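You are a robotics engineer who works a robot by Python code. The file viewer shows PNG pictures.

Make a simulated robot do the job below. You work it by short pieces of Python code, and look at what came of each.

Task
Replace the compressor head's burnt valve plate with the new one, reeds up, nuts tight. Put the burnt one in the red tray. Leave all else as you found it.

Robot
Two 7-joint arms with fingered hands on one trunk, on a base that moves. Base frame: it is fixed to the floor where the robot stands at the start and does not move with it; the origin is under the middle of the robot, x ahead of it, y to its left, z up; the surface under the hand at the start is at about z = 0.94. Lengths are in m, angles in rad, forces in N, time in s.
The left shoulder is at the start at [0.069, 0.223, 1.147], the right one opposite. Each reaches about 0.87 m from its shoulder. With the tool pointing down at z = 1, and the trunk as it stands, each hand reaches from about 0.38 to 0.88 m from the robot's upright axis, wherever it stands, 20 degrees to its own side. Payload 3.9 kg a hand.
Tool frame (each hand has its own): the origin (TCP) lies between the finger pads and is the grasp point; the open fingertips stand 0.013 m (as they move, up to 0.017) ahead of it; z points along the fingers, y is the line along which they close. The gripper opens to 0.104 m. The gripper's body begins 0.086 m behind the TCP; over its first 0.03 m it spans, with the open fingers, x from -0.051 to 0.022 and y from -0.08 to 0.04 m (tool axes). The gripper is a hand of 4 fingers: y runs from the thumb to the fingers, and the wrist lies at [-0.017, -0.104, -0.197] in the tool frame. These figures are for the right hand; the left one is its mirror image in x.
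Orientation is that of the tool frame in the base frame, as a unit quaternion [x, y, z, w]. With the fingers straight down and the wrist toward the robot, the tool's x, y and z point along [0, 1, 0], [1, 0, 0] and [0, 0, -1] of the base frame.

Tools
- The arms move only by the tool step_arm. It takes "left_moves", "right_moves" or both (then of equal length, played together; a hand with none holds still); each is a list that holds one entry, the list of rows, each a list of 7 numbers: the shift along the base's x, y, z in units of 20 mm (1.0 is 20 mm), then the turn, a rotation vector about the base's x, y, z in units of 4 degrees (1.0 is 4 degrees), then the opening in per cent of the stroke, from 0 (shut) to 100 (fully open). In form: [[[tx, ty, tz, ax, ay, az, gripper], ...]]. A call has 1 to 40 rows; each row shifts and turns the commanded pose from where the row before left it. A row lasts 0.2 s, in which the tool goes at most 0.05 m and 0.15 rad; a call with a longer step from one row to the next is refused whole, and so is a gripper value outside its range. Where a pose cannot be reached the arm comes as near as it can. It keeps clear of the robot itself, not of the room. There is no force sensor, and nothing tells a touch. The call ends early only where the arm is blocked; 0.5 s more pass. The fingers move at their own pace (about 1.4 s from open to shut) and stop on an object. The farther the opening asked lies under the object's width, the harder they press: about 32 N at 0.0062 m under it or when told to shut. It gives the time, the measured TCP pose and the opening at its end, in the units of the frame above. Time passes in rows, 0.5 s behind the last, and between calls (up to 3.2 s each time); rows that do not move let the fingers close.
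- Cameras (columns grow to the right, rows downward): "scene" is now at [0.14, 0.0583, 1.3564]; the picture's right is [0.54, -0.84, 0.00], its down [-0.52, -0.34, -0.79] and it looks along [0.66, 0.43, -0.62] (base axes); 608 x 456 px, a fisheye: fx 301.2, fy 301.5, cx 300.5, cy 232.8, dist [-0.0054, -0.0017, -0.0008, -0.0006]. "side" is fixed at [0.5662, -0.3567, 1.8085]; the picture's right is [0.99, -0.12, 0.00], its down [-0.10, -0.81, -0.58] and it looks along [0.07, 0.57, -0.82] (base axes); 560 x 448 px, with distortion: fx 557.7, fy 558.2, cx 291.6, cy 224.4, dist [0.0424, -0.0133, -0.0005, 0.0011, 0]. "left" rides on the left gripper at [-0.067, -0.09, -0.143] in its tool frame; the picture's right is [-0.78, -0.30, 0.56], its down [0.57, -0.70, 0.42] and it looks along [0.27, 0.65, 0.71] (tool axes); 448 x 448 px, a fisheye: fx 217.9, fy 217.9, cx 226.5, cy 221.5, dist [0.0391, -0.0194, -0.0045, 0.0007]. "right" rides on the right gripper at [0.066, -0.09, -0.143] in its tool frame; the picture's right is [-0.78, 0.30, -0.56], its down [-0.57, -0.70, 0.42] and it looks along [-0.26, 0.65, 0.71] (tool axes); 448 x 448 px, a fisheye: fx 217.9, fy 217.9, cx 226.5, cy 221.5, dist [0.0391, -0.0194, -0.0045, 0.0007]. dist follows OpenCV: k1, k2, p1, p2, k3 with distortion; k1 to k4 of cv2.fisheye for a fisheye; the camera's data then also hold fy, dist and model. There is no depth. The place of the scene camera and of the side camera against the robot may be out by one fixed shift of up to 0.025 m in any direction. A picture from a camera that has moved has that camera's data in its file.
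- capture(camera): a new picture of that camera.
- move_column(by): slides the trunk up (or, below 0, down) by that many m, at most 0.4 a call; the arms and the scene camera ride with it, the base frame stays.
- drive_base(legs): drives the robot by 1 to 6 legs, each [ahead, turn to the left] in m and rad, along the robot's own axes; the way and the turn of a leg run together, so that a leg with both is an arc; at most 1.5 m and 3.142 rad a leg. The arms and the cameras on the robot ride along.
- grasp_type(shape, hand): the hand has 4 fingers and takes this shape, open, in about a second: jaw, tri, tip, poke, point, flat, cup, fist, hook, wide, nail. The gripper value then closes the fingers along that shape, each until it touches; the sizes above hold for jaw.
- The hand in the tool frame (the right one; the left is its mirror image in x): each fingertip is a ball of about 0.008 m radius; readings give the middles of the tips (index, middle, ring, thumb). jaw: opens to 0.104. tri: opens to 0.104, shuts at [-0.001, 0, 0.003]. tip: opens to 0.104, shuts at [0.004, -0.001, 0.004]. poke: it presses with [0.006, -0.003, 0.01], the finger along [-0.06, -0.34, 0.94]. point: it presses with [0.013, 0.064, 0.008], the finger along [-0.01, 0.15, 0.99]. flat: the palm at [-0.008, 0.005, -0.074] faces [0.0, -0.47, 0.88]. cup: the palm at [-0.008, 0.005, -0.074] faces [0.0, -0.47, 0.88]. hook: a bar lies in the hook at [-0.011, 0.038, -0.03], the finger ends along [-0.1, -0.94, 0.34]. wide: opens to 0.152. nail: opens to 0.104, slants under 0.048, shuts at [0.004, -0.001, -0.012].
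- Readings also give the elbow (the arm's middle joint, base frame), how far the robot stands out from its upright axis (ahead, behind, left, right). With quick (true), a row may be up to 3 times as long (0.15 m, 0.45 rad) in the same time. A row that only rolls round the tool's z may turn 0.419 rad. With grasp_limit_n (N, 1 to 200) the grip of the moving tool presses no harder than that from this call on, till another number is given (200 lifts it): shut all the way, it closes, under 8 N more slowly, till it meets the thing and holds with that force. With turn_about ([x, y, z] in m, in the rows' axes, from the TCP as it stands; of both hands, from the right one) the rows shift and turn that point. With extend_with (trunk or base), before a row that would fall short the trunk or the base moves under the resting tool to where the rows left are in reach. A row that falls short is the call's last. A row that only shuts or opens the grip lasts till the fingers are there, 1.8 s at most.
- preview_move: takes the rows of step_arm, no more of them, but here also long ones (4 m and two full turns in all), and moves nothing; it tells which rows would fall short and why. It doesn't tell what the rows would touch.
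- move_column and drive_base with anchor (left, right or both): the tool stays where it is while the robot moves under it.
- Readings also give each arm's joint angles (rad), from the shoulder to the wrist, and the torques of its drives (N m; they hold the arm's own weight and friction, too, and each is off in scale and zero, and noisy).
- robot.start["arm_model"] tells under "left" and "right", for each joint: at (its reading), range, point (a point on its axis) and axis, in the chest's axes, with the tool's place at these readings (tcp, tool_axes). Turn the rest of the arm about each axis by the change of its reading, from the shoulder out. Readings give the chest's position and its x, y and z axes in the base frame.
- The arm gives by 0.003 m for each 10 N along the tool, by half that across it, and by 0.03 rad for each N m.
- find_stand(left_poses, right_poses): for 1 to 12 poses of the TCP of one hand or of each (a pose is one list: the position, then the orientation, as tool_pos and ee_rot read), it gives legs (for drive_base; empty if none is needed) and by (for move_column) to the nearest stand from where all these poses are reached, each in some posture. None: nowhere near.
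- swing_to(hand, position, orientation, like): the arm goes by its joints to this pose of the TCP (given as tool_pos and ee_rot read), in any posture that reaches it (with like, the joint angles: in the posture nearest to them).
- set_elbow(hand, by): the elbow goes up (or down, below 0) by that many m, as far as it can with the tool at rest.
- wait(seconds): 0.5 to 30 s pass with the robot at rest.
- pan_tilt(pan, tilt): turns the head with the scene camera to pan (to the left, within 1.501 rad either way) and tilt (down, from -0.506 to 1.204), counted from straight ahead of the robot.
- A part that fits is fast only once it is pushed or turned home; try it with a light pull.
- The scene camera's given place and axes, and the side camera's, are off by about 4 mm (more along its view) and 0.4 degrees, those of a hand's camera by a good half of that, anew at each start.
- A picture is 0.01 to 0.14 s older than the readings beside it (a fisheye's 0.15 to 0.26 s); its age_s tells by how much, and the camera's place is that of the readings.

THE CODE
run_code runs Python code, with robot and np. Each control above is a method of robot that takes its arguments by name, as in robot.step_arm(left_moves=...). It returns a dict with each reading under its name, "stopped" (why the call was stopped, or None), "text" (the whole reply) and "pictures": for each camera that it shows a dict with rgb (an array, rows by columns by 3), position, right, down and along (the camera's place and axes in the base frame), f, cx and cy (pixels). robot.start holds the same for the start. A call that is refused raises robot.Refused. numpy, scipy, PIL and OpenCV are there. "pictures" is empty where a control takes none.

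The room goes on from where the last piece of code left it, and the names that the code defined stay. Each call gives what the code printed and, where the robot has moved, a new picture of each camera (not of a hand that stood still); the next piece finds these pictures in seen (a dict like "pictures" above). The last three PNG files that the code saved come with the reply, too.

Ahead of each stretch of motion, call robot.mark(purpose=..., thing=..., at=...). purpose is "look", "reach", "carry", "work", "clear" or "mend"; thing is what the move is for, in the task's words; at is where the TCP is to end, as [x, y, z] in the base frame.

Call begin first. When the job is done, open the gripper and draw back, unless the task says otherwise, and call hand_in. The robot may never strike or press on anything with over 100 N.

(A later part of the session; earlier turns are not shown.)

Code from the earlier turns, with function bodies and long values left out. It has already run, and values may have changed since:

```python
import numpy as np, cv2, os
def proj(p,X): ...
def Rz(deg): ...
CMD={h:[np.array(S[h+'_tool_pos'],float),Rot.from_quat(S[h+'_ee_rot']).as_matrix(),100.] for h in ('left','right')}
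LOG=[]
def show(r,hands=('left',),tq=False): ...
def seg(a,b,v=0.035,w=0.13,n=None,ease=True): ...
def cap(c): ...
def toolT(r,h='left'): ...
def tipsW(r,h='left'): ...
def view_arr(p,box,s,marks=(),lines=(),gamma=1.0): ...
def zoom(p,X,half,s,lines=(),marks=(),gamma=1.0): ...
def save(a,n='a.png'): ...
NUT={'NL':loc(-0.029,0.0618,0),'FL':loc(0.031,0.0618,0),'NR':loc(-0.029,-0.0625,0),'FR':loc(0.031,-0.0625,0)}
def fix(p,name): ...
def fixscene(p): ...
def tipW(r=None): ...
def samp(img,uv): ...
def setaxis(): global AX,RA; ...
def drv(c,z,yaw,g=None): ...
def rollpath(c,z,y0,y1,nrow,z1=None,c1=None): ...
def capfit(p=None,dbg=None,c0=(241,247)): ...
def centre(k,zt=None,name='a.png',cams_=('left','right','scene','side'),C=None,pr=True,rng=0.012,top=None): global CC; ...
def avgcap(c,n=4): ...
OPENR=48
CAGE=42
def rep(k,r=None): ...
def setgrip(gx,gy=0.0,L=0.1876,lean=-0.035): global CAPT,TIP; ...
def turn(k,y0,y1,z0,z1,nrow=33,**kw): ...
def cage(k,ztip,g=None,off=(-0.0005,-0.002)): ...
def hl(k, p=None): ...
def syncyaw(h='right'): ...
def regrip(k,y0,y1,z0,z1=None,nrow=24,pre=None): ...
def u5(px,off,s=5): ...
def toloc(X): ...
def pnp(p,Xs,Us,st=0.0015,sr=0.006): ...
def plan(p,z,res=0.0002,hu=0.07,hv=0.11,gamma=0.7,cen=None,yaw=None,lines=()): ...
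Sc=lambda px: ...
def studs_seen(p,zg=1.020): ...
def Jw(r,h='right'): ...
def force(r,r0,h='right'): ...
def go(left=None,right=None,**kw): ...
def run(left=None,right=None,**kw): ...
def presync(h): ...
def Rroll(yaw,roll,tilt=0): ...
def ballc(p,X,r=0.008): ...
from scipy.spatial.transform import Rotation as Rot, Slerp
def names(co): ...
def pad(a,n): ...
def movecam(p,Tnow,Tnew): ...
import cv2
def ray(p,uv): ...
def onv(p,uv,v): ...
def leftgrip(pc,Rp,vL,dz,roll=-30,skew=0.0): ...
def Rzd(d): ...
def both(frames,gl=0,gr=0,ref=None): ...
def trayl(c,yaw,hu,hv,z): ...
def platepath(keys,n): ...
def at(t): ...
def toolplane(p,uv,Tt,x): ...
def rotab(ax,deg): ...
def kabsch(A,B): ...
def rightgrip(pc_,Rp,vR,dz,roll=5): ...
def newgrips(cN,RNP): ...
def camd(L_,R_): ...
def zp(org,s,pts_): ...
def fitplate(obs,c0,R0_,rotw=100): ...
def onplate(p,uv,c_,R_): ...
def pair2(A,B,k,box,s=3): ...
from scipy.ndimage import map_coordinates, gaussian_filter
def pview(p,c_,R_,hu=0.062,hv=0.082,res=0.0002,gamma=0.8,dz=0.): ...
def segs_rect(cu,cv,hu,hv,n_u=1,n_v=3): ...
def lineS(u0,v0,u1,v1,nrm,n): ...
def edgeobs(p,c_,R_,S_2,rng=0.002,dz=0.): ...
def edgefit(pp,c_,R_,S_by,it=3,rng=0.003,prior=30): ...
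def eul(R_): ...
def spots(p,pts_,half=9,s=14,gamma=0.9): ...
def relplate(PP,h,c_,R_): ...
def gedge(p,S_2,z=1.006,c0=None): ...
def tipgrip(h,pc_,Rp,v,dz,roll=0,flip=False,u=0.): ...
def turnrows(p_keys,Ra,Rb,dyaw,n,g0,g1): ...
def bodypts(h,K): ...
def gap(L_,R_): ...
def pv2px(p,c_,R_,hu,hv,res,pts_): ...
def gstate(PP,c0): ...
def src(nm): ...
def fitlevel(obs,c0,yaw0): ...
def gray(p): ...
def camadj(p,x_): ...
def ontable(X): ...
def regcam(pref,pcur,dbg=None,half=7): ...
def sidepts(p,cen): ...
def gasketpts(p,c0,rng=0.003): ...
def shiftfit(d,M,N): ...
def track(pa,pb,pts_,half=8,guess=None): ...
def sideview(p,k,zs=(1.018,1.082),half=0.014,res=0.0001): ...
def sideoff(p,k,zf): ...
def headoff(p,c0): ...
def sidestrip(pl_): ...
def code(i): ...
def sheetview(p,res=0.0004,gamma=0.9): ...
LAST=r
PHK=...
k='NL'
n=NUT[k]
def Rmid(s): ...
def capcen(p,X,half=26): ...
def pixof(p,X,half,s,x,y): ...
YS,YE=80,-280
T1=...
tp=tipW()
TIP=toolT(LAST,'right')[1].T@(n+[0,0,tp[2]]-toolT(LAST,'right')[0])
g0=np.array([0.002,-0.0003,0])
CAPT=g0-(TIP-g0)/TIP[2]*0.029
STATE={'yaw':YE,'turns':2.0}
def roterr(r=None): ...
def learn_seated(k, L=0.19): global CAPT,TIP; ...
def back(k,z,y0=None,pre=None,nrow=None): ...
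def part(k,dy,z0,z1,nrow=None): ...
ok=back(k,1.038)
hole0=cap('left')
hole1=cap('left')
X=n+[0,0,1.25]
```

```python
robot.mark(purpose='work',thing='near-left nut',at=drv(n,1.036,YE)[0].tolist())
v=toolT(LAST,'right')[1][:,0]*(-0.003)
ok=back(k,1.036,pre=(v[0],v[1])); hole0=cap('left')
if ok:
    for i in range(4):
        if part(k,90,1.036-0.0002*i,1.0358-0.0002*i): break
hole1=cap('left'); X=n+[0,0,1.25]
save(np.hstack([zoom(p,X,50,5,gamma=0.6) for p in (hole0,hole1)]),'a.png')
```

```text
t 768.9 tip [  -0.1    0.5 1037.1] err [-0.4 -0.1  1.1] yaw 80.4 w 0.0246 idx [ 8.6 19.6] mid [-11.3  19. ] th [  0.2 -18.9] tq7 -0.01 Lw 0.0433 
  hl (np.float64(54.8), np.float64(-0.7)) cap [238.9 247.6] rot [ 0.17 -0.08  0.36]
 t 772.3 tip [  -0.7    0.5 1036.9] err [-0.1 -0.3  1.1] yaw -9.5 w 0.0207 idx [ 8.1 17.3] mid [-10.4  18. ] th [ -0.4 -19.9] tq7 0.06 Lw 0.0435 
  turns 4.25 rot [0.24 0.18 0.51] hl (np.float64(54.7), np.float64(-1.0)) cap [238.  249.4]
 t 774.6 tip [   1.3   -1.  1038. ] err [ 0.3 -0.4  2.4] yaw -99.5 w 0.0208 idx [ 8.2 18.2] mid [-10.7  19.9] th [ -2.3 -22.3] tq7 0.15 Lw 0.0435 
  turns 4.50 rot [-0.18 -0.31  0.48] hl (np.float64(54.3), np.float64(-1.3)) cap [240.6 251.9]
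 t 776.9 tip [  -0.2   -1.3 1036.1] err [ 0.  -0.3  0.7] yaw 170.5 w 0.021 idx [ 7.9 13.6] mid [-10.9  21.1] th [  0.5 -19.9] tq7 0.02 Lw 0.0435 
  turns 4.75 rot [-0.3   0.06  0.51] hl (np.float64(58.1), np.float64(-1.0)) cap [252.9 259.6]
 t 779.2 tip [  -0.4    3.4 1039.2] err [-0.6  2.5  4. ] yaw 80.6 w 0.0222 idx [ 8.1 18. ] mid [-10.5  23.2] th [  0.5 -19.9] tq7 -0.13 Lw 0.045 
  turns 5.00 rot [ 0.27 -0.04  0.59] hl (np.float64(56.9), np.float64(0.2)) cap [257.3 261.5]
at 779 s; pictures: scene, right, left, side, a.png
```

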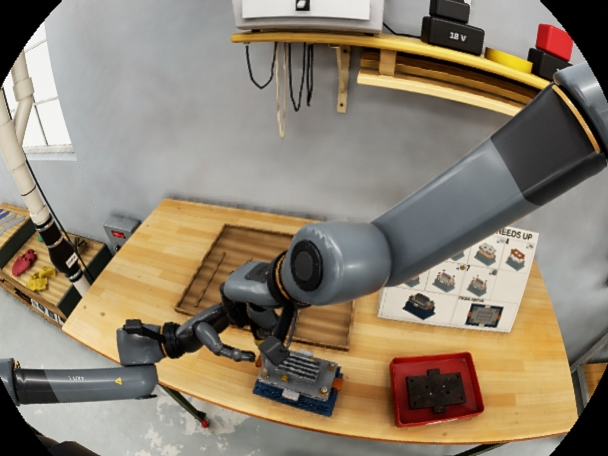

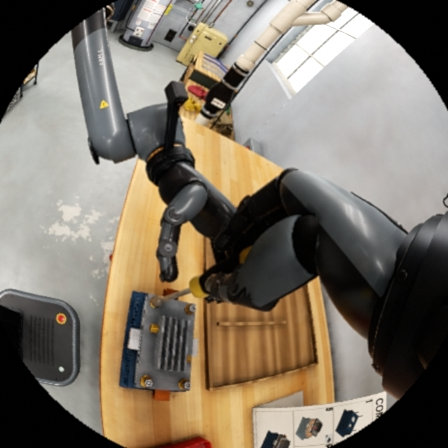

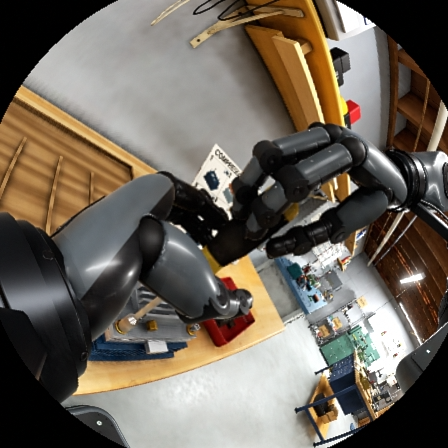

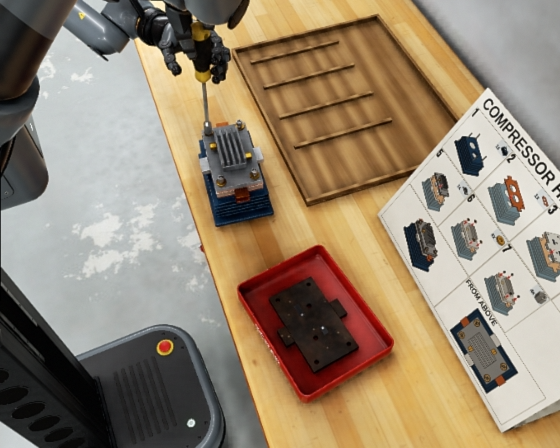

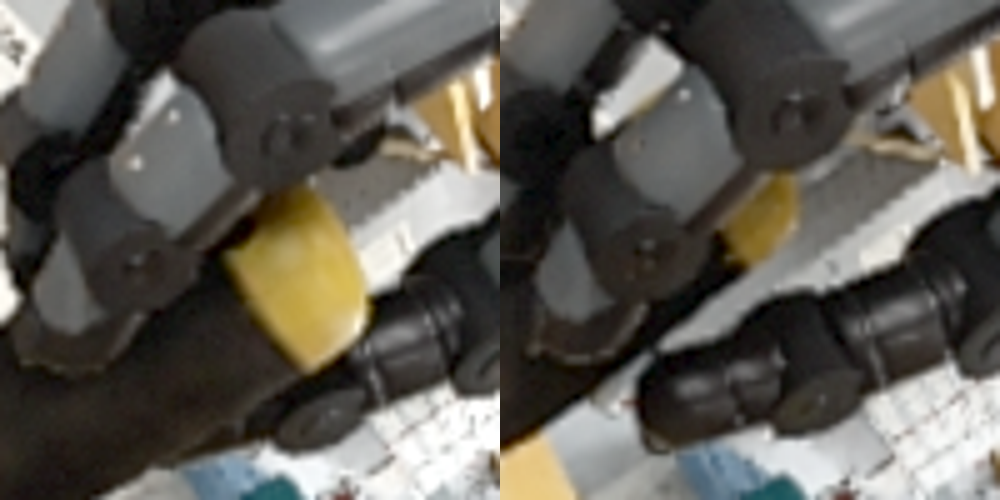

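```python
T2={'left':avgcap('left',8),'side':fix(avgcap('side',8),'side'),'right':avgcap('right',8),'scene':fixscene(avgcap('scene',8))}
o=centre(k,rng=0.005,C=T2,top=toolT(LAST,'right')[0]+[0.012,0,0])
pr,Rr=toolT(LAST,'right'); axn=[np.array([n+[0,0,1.035],n+[0,0,1.265]])]
save(np.hstack([zoom(T2['side'],n+[0,0,1.17],70,4,axn,gamma=0.6),zoom(T2['left'],n+[0,0,1.2],70,4,axn,gamma=0.5),zoom(T2['right'],pr,56,5,axn,gamma=0.5)]),'b.png')
print(LAST['right_fingertips'],LAST['left_fingertips']); print(np.round((tipsW(LAST,'right')-n)*1e3,1),np.round((tipsW(LAST,'left')-n)*1e3,1))
for r_ in LOG[-9:]: print(r_['clock'],r_['right_joint torques'],r_['right_joint angles'][-3:],r_['right_width'])
```

```text
tip-nut mm [-1.1  2.6] res [-0.5  0.2  0.  -0.3] top [13.5 -2.4] TCP [  12.6    2.6 1229.3]
[[0.0081, 0.018, 0.004], [-0.0105, 0.0232, 0.0046], [-0.0295, -0.0065, -0.053], [0.0005, -0.0199, 0.0029]] [[-0.0099, 0.0307, 0.0038], [0.0106, 0.0299, 0.0041], [0.0316, 0.0302, 0.0], [0.0014, -0.0312, 0.0021]]
[[  -4.4   21.8 1226. ]
 [  14.8   23.9 1225.5]
 [  28.5  -10.6 1281.9]
 [  -3.1  -16.8 1225.6]] [[  29.4   -1.7 1198.8]
 [  28.7   -2.  1178.3]
 [  28.7    2.2 1157.3]
 [ -32.4   -4.7 1187.3]]
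749.9 [14.44, 5.03, 7.3, -4.27, 0.41, -0.79, 0.17] [-1.674, 0.468, -2.393] 0.0238
752.6 [13.4, 10.17, 5.94, -4.81, 0.12, 0.64, 0.05] [-1.323, 1.662, -0.515] 0.022
755.2 [17.37, 7.43, 7.35, -4.23, 1.25, 0.5, 0.04] [-0.497, 1.524, 0.955] 0.022
758.7 [13.21, 5.45, 4.01, -4.76, 0.44, -0.74, 0.11] [-0.234, -0.098, 2.623] 0.0221
768.9 [13.94, 4.94, 6.43, -4.05, 0.53, -0.48, -0.01] [-1.676, 0.449, -2.377] 0.0246
772.3 [11.7, 8.19, 5.48, -4.77, 0.1, 0.36, 0.06] [-1.557, 1.456, -0.817] 0.0207
774.6 [14.86, 8.13, 5.69, -4.89, 0.88, 0.74, 0.15] [-0.867, 1.85, 0.15] 0.0208
776.9 [16.97, 5.82, 7.72, -4.04, 1.14, -0.03, 0.02] [-0.44, 1.182, 1.326] 0.021
779.2 [11.8, 5.49, -0.21, -4.6, 0.31, -0.3, -0.13] [-0.197, -0.115, 2.587] 0.0222
at 779 s; pictures: a.png, b.png
```

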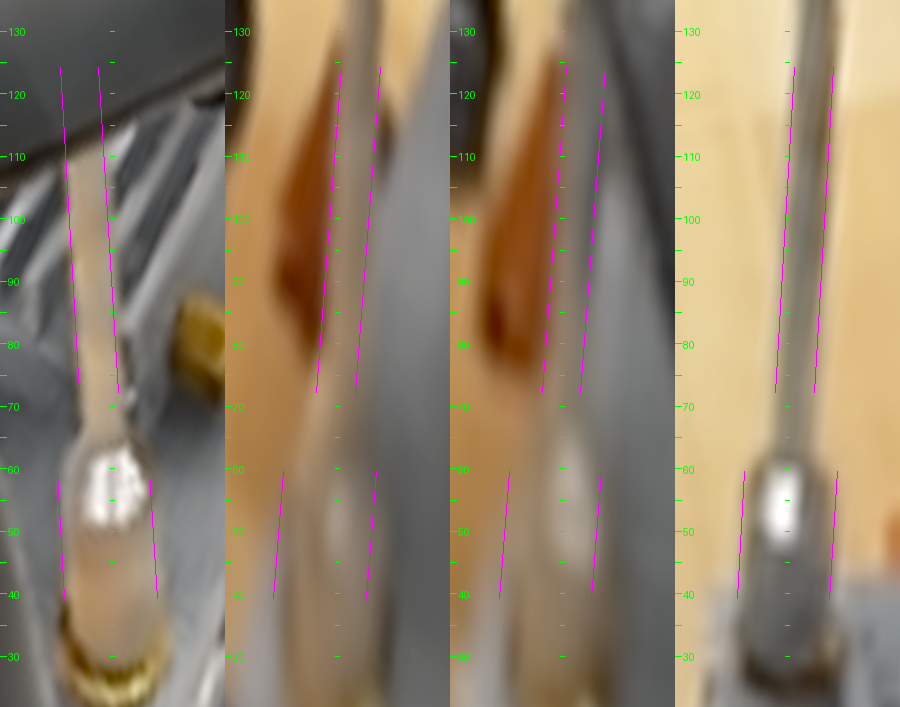

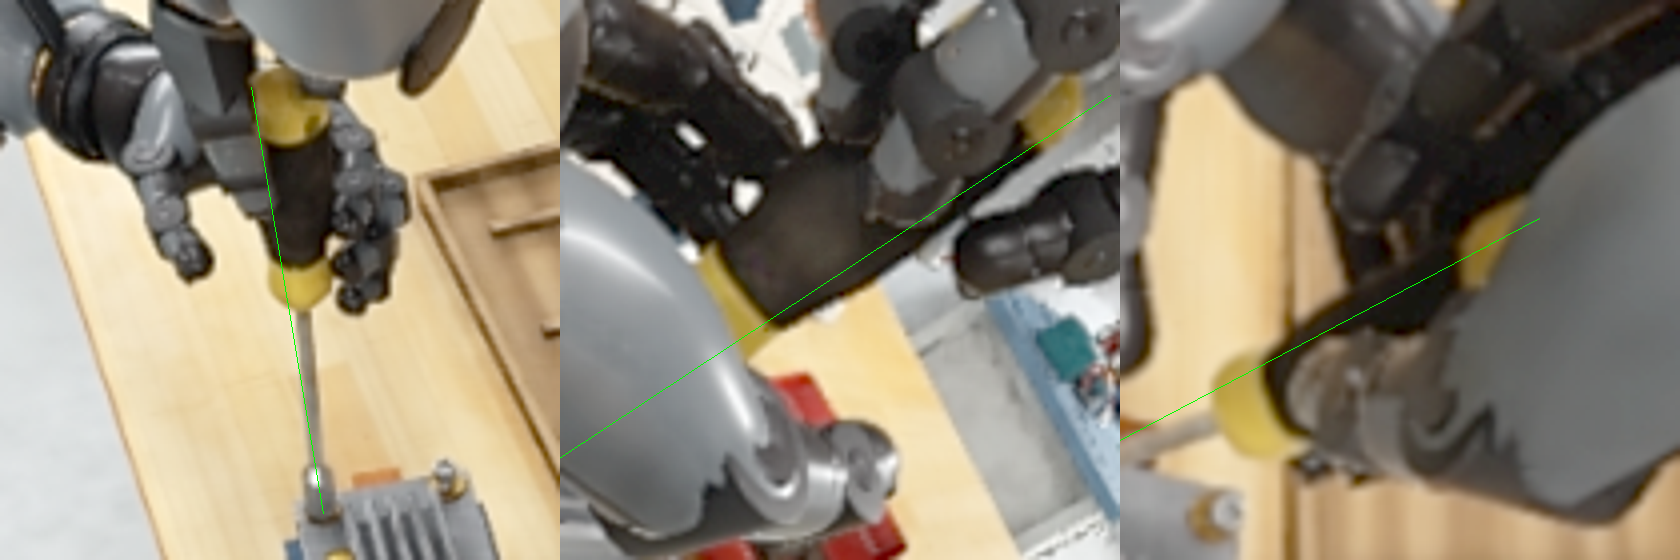

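```python
Pv=n+np.array([-0.001,0.002,1.036]); a0=np.array([14.5,-4.4,193.]); a1=np.array([1.0,-1.5,193.]); a0/=np.linalg.norm(a0); a1/=np.linalg.norm(a1)
rvL=np.cross(a0,a1); plc,Rlc,_=CMD['left']
def lpose(s,g=0):
    Rc=Rot.from_rotvec(rvL*s).as_matrix(); return (Pv+Rc@(plc-Pv),Rc@Rlc,g)
p,R,g=CMD['right']; setgrip(-0.0005,L=0.190); YF=-190; zr=1.034
Lp=[lpose(0)]*2+[lpose(s) for s in (0.2,0.55,0.85,1)]
Rp=[(p,R,g),(p+[0,0,0.002],R,OPENR)]+[(p+[0,0,0.002],R,OPENR)]*2
d=p+[0,0,0.002]-drv(n,zr,YE)[0]
Rp+=[(a+d*max(0,1-(i+1)/6),b,OPENR) for i,(a,b,c) in enumerate(rollpath(n,zr,YE,YF,8))]
Rp+=[Rp[-1]]
robot.mark(purpose='mend',thing='nut driver',at=Rp[-1][0].tolist())
r=run(left=pad(Lp,len(Rp)),right=Rp,quick=True); STATE['yaw']=YF; rep(k); show(r,('left','right')); print(r['left_fingertips'])
o=centre(k,rng=0.005); print(hl(k),capfit())
T3=CC; pr,Rr=toolT(LAST,'right')
save(np.hstack([zoom(T3['side'],n+[0,0,1.17],70,4,axn,gamma=0.6),zoom(T3['left'],n+[0,0,1.2],70,4,axn,gamma=0.5),zoom(T3['right'],pr,56,5,axn,gamma=0.5)]),'b.png')
```

```text
t 784.4 tip [   0.8    0.2 1036.5] err [ 0.6 -0.3  2.5] yaw 170.5 w 0.0488 idx [10.5 33.5] mid [-11.1  33.4] th [ -0.5 -33.2] tq7 0.07 Lw 0.0275 
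left pos [0.492  0.4016 1.1879] err mm [-0.4  0.4 -0.7] yaw 5.0 rot err [0.05 0.12 0.02] w 0.0275 t 784.4 stop None
right pos [0.5049 0.3954 1.2266] err mm [ 0.6 -0.3  2.5] yaw 170.5 rot err [ 0.15 -0.07  0.5 ] w 0.0488 t 784.4 stop None
[[-0.0103, 0.0328, 0.004], [0.0106, 0.029, 0.0035], [0.0322, 0.0242, -0.0004], [-0.0002, -0.0084, 0.0016]]
 tip-nut mm [-0.4  0.9] res [ 0.6  0.4  0.1 -0. ] top [-1.3 -3.1] TCP [   0.5   -0.8 1226.6]
(np.float64(55.8), np.float64(-0.4)) (array([241.0612, 245.3157]), np.float64(0.7240373760712138))
at 784 s; pictures: scene, right, left, side, a.png, b.png
```

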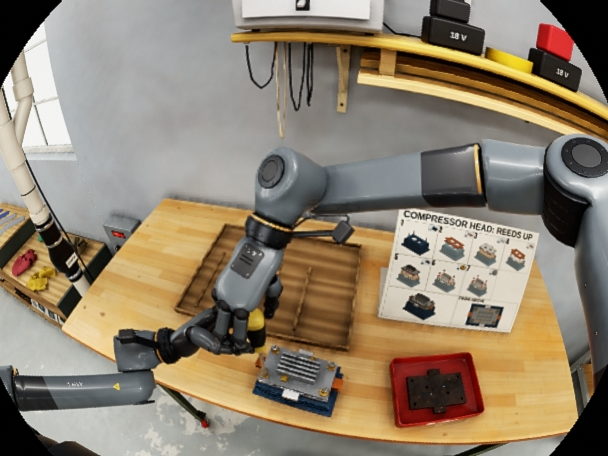

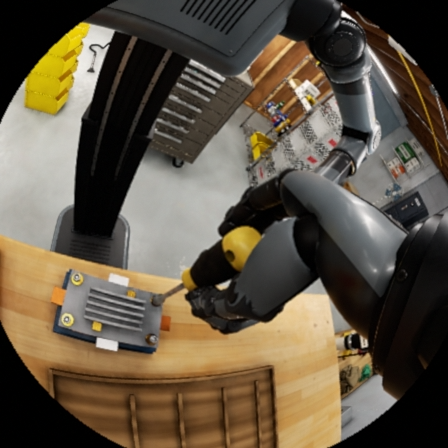

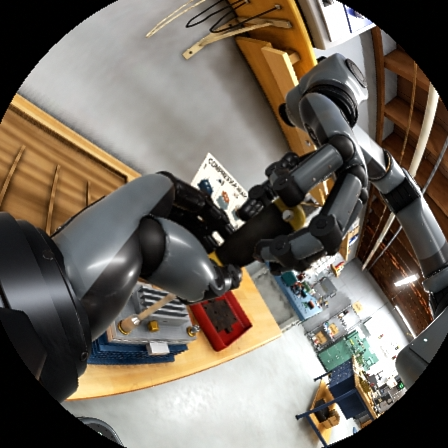

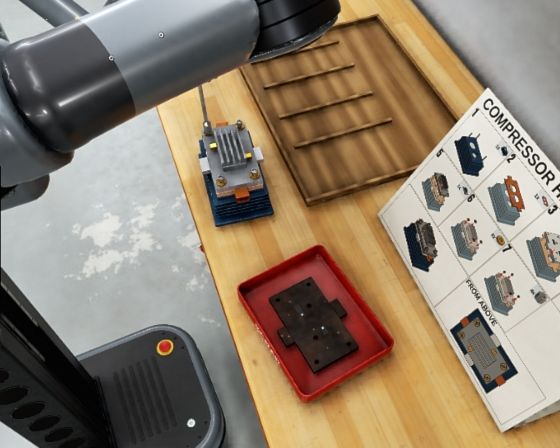

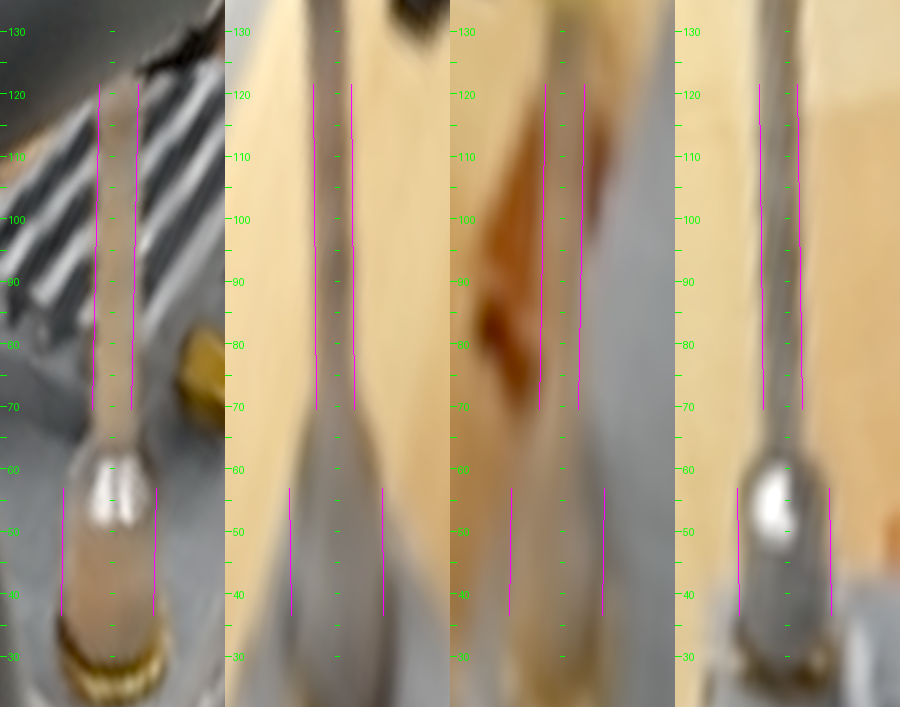

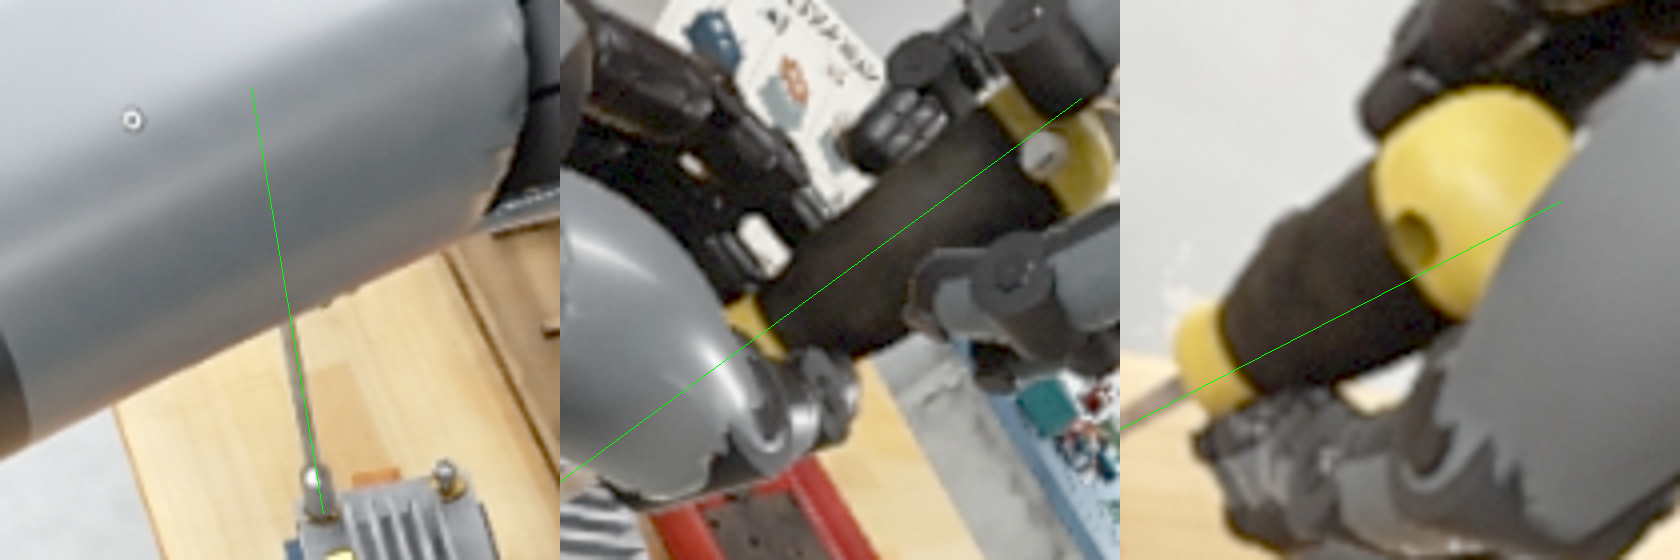

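```python
GT=14
p,R,_=CMD['right']; pg=p+np.array([-0.0012,-0.0028,-0.001]); plc,Rlc,_=CMD['left']; cg=cage(k,1.037)
Rp=[(pg,R,OPENR),(pg,R,OPENR-12),(pg,R,GT),(pg,R,GT),(pg,R,GT),(pg,R,GT),(pg,R,GT),(pg,R,GT)]
Lp=[(plc,Rlc,0)]*5+[(plc,Rlc,CAGE+6)]+seg((plc,Rlc,CAGE+6),cg,n=2)
robot.mark(purpose='work',thing='near-left nut',at=pg.tolist())
r=run(left=Lp,right=Rp); rep(k); print(np.round(roterr(),2),capfit()[0])
def capimg(p=None): return view_arr(cap('right') if p is None else p,(210,215,275,280),4,gamma=0.6)
def pull(dy,nrow=3,hold=0):
    p,R,g=CMD['right']; c=p+R@[-0.0005,0,0]; out=[]
    for i in range(1,nrow+1):
        s=i/nrow; Rr_=Rz(-dy*s); out.append((c+Rr_@(p-c),Rr_@R,g))
    r=run(right=out+[out[-1]]*hold); STATE['yaw']-=dy; rep(k); print('   rot',np.round(roterr(),2),'cap',np.round(capfit()[0],1),'tq',r['right_joint torques'][-3:]); return r
IM=[capimg()]; IL=[zoom(cap('left'),n+[0,0,1.25],32,4,gamma=0.6)]
for i in range(2):
    r=pull(15); IM.append(capimg()); IL.append(zoom(cap('left'),n+[0,0,1.25],32,4,gamma=0.6))
save(np.hstack(IM),'a.png'); save(np.hstack(IL),'b.png')
```

```text
t 788.3 tip [   0.2   -2.7 1035. ] err [ 0.9 -0.6  2. ] yaw 170.3 w 0.0243 idx [ 9.2 21. ] mid [-11.6  20.5] th [  0.  -17.7] tq7 0.02 Lw 0.044 
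[ 0.22 -0.15  0.34] [245.0859 246.9334]
 t 789.3 tip [  -0.1   -3.6 1034.7] err [ 0.8 -0.6  1.7] yaw 155.8 w 0.0242 idx [ 9.2 20.5] mid [-11.6  20.5] th [ -1.9 -18.6] tq7 0.08 Lw 0.0441 
   rot [-0.04 -0.09  0.76] cap [245.4 249.3] tq [1.03, 0.1, 0.08]
 t 790.3 tip [  -0.5   -4.6 1034.6] err [ 0.7 -0.6  1.6] yaw 141.1 w 0.0228 idx [ 8.9 18.9] mid [-11.6  20.5] th [ -3.2 -18.6] tq7 0.18 Lw 0.0441 
   rot [-0.36  0.02  1.08] cap [246.7 250.4] tq [0.88, -0.16, 0.18]
at 790 s; pictures: scene, right, left, side, a.png, b.png
```

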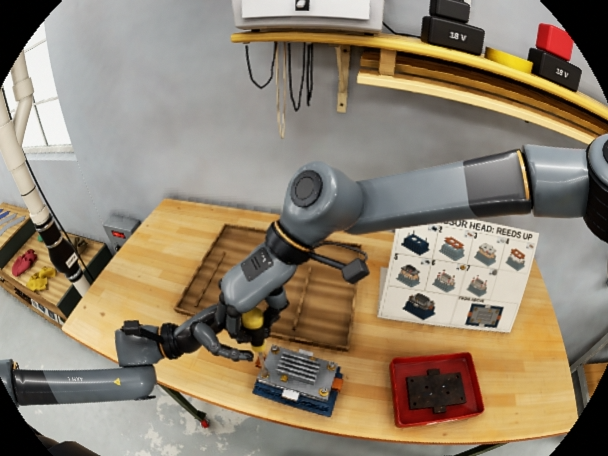

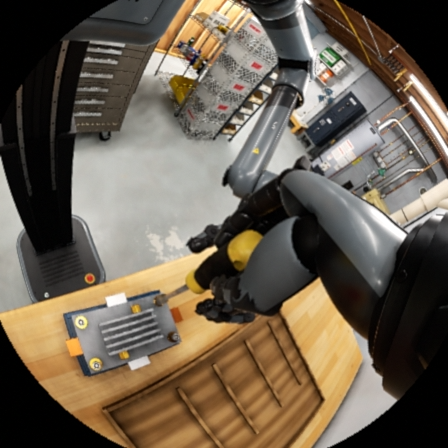

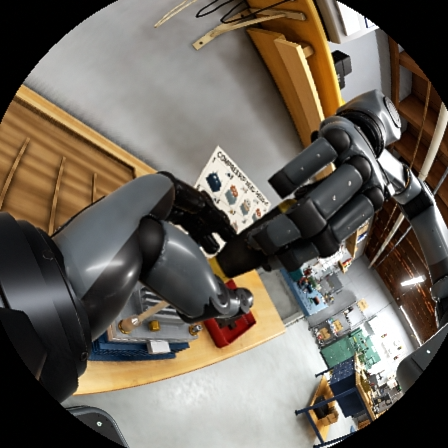

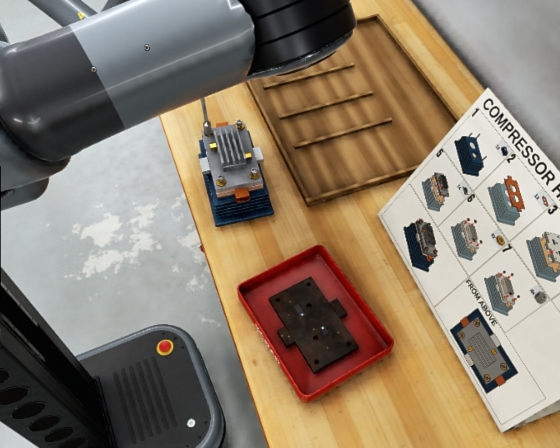

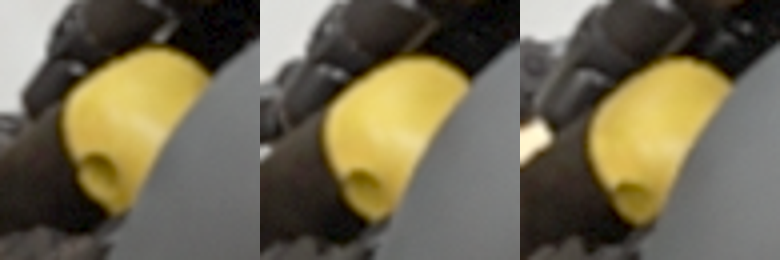

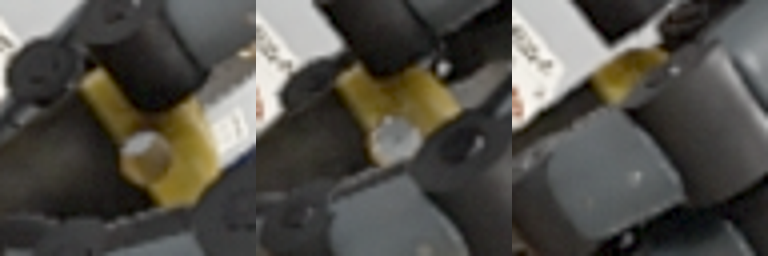

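```python
r=pull(15); IM.append(capimg()); o=centre(k,rng=0.005,name='b.png')
def holeang(p,dbg=None):
    # azimuth of the cap's cross hole in the right tool frame
    c,_=capfit(p); pr,Rr=toolT(LAST,'right'); 
    a=p['rgb'].astype(float); Y=gaussian_filter((a[...,0]+a[...,1])/2,0.7)
    d=ray(p,c); o_=np.array(p['position']); ax=Rr[:,2]
    # cap centre: where the ray passes nearest to the tool axis line
    g=pr+Rr@[0,0,-0.026]; X=o_+d*((g-o_)@d)
    th=np.radians(np.arange(-140,20,2.)); dz=np.arange(-0.001,0.009,0.001); best=[]
    TH,DZ=np.meshgrid(th,dz); P_=X+(np.c_[0.0142*np.cos(TH.ravel()),0.0142*np.sin(TH.ravel()),DZ.ravel()])@Rr.T
    U=proj(p,P_); V=samp(Y,U).reshape(TH.shape)
    if dbg is not None: dbg.append(cv2.resize(np.clip(np.stack([samp(a[...,i],U).reshape(TH.shape) for i in range(3)],-1),0,255).astype(np.uint8),None,fx=6,fy=24,interpolation=cv2.INTER_CUBIC))
    return V
save(np.hstack([cv2.resize(i_,None,fx=1.4,fy=1.4,interpolation=cv2.INTER_CUBIC) for i_ in IM]),'a.png')
```

```text
t 792.0 tip [  -1.5   -3.1 1034.7] err [-0.2 -0.   1.7] yaw 125.9 w 0.0226 idx [ 8.9 18.9] mid [-11.6  20.5] th [ -1.3 -18.4] tq7 0.3 Lw 0.0441 
   rot [-0.09  0.04  0.89] cap [246.1 250.1] tq [0.79, -0.09, 0.3]
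 tip-nut mm [-0.   0.4] res [-0.  -1.   0.1  0.4] top [-0.1 -1.2] TCP [  -1.8   -3.1 1224.8]
at 792 s; pictures: scene, right, side, b.png, a.png
```

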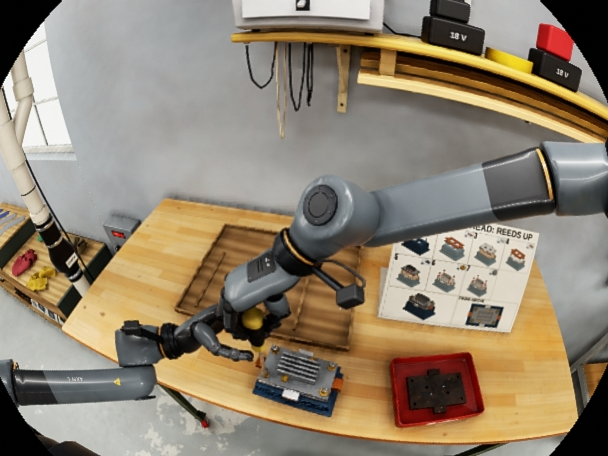

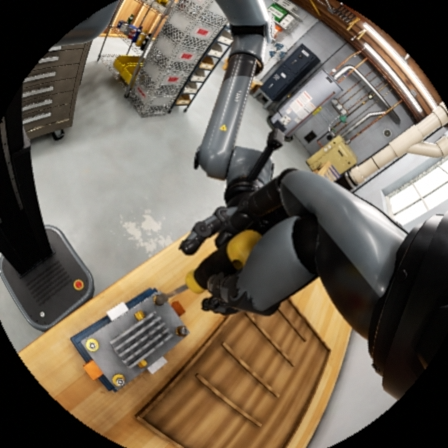

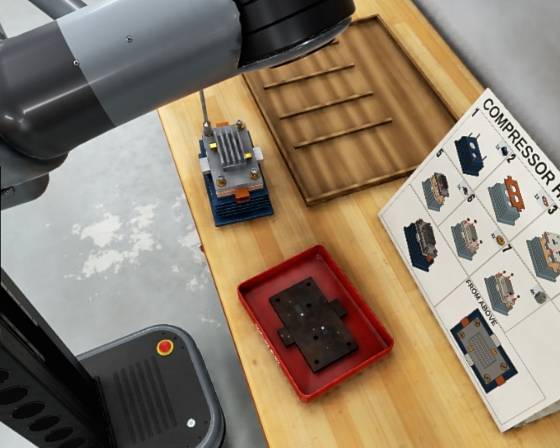

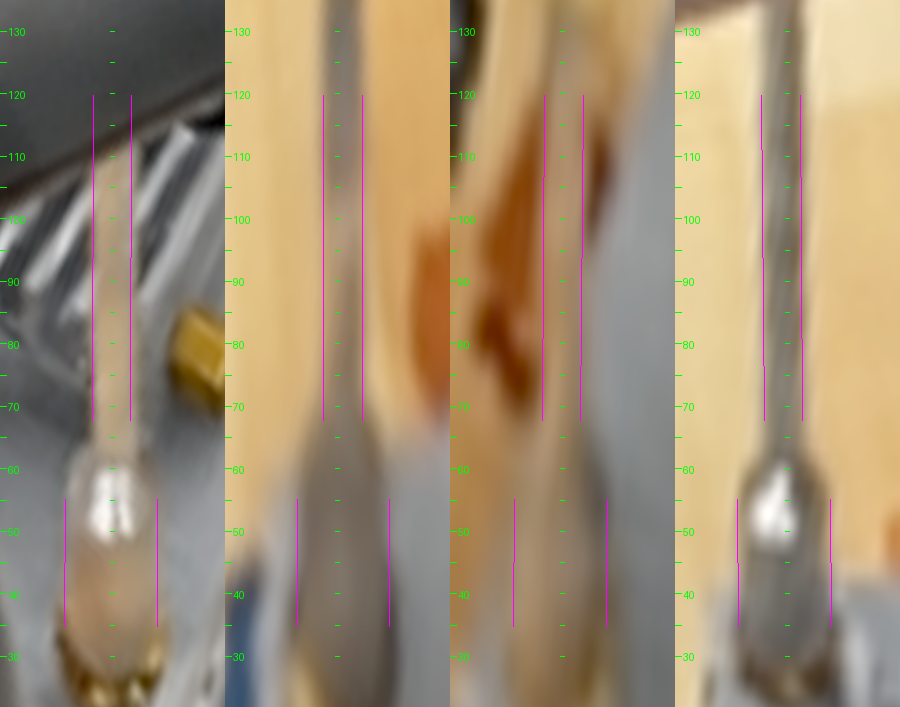

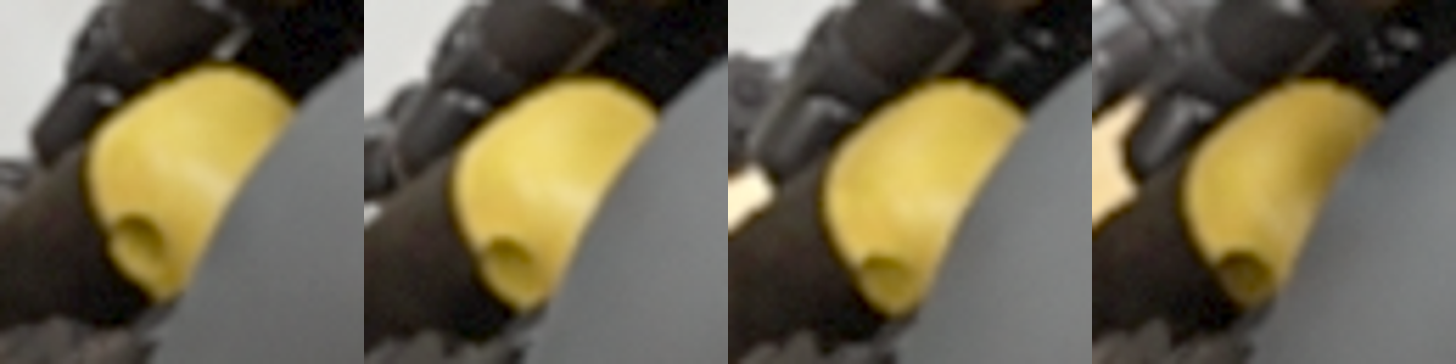

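```python
S_now=fix(avgcap('side',8),'side')
A_=[PHK['side'],T1['side'],T2['side'],S_now]
save(np.hstack([view_arr(p,(190,110,285,232),5,gamma=0.8) for p in A_]),'a.png')
pts=np.array([proj(S_now,X) for X in (NUT['NR']+[0,0,1.035],NUT['FR']+[0,0,1.035],NUT['FL']+[0,0,1.035])]+[[215,222],[270,213],[242,196]])
for p in A_[1:]: print(np.round(track(T1['side'],p,pts)-pts,2).tolist())
```

```text
[[-0.0, 0.0], [0.0, -0.0], [-0.0, 0.0], [0.0, 0.0], [0.0, 0.0], [0.0, 0.0]]
[[0.02, -0.0], [-0.03, 0.14], [-0.03, 0.03], [0.12, -0.06], [0.08, 0.01], [-0.06, 0.02]]
[[0.0, -0.51], [-0.01, -0.15], [0.11, 0.07], [0.56, -0.45], [0.76, -0.48], [0.79, -0.08]]
at 792 s; pictures: a.png
```

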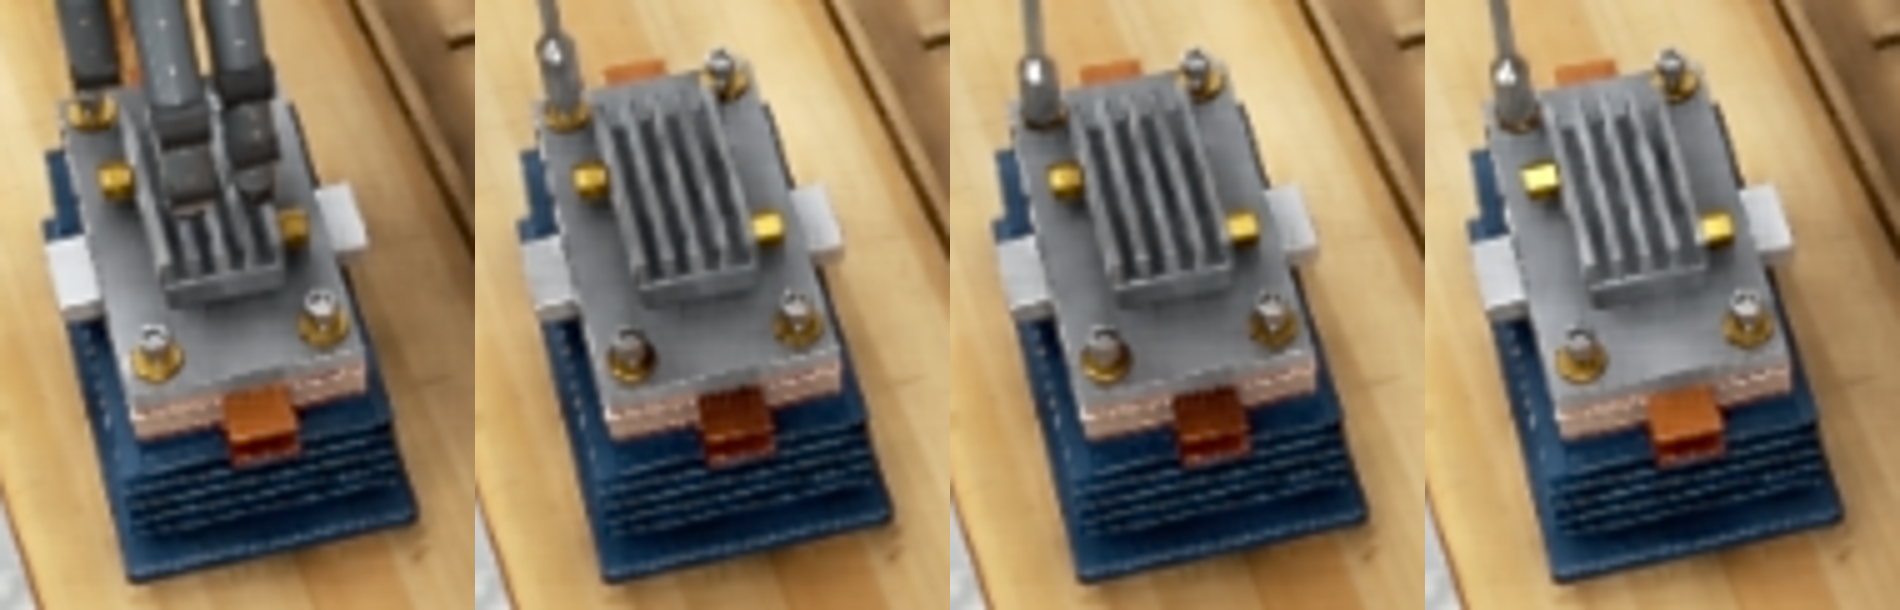

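```python
for i in range(2):
    r=pull(15); IM.append(capimg()); print('   hl',hl(k))
    if abs(capfit()[0][0]-246)>5: break
save(np.hstack([cv2.resize(i_,None,fx=1.2,fy=1.2,interpolation=cv2.INTER_CUBIC) for i_ in IM]),'a.png')
o=centre(k,rng=0.005,name='b.png')
```

```text
t 793.1 tip [  -1.1   -2.1 1034.7] err [-0.2 -0.   1.7] yaw 111.1 w 0.0226 idx [ 7.6 18.7] mid [-11.6  20.5] th [  1.6 -18.2] tq7 0.39 Lw 0.0441 
   rot [ 0.23 -0.1   1.09] cap [246.4 250.3] tq [0.7, -0.42, 0.39]
   hl (np.float64(54.4), np.float64(-0.4))
 t 794.1 tip [  -2.2   -3.7 1033.9] err [-0.6 -0.8  0.9] yaw 96.2 w 0.0228 idx [ 8.3 16.9] mid [-10.4  21.4] th [  3.8 -16.1] tq7 0.32 Lw 0.0441 
   rot [-0.06  0.12  1.2 ] cap [251.1 253.3] tq [0.64, -0.69, 0.32]
   hl (np.float64(55.2), np.float64(-1.6))
 tip-nut mm [-0.2  1.6] res [-0.4 -0.3  1.1 -0.1] top [ 4.  -4.4] TCP [  -2.3   -3.6 1224. ]
at 794 s; pictures: scene, right, side, a.png, b.png
```

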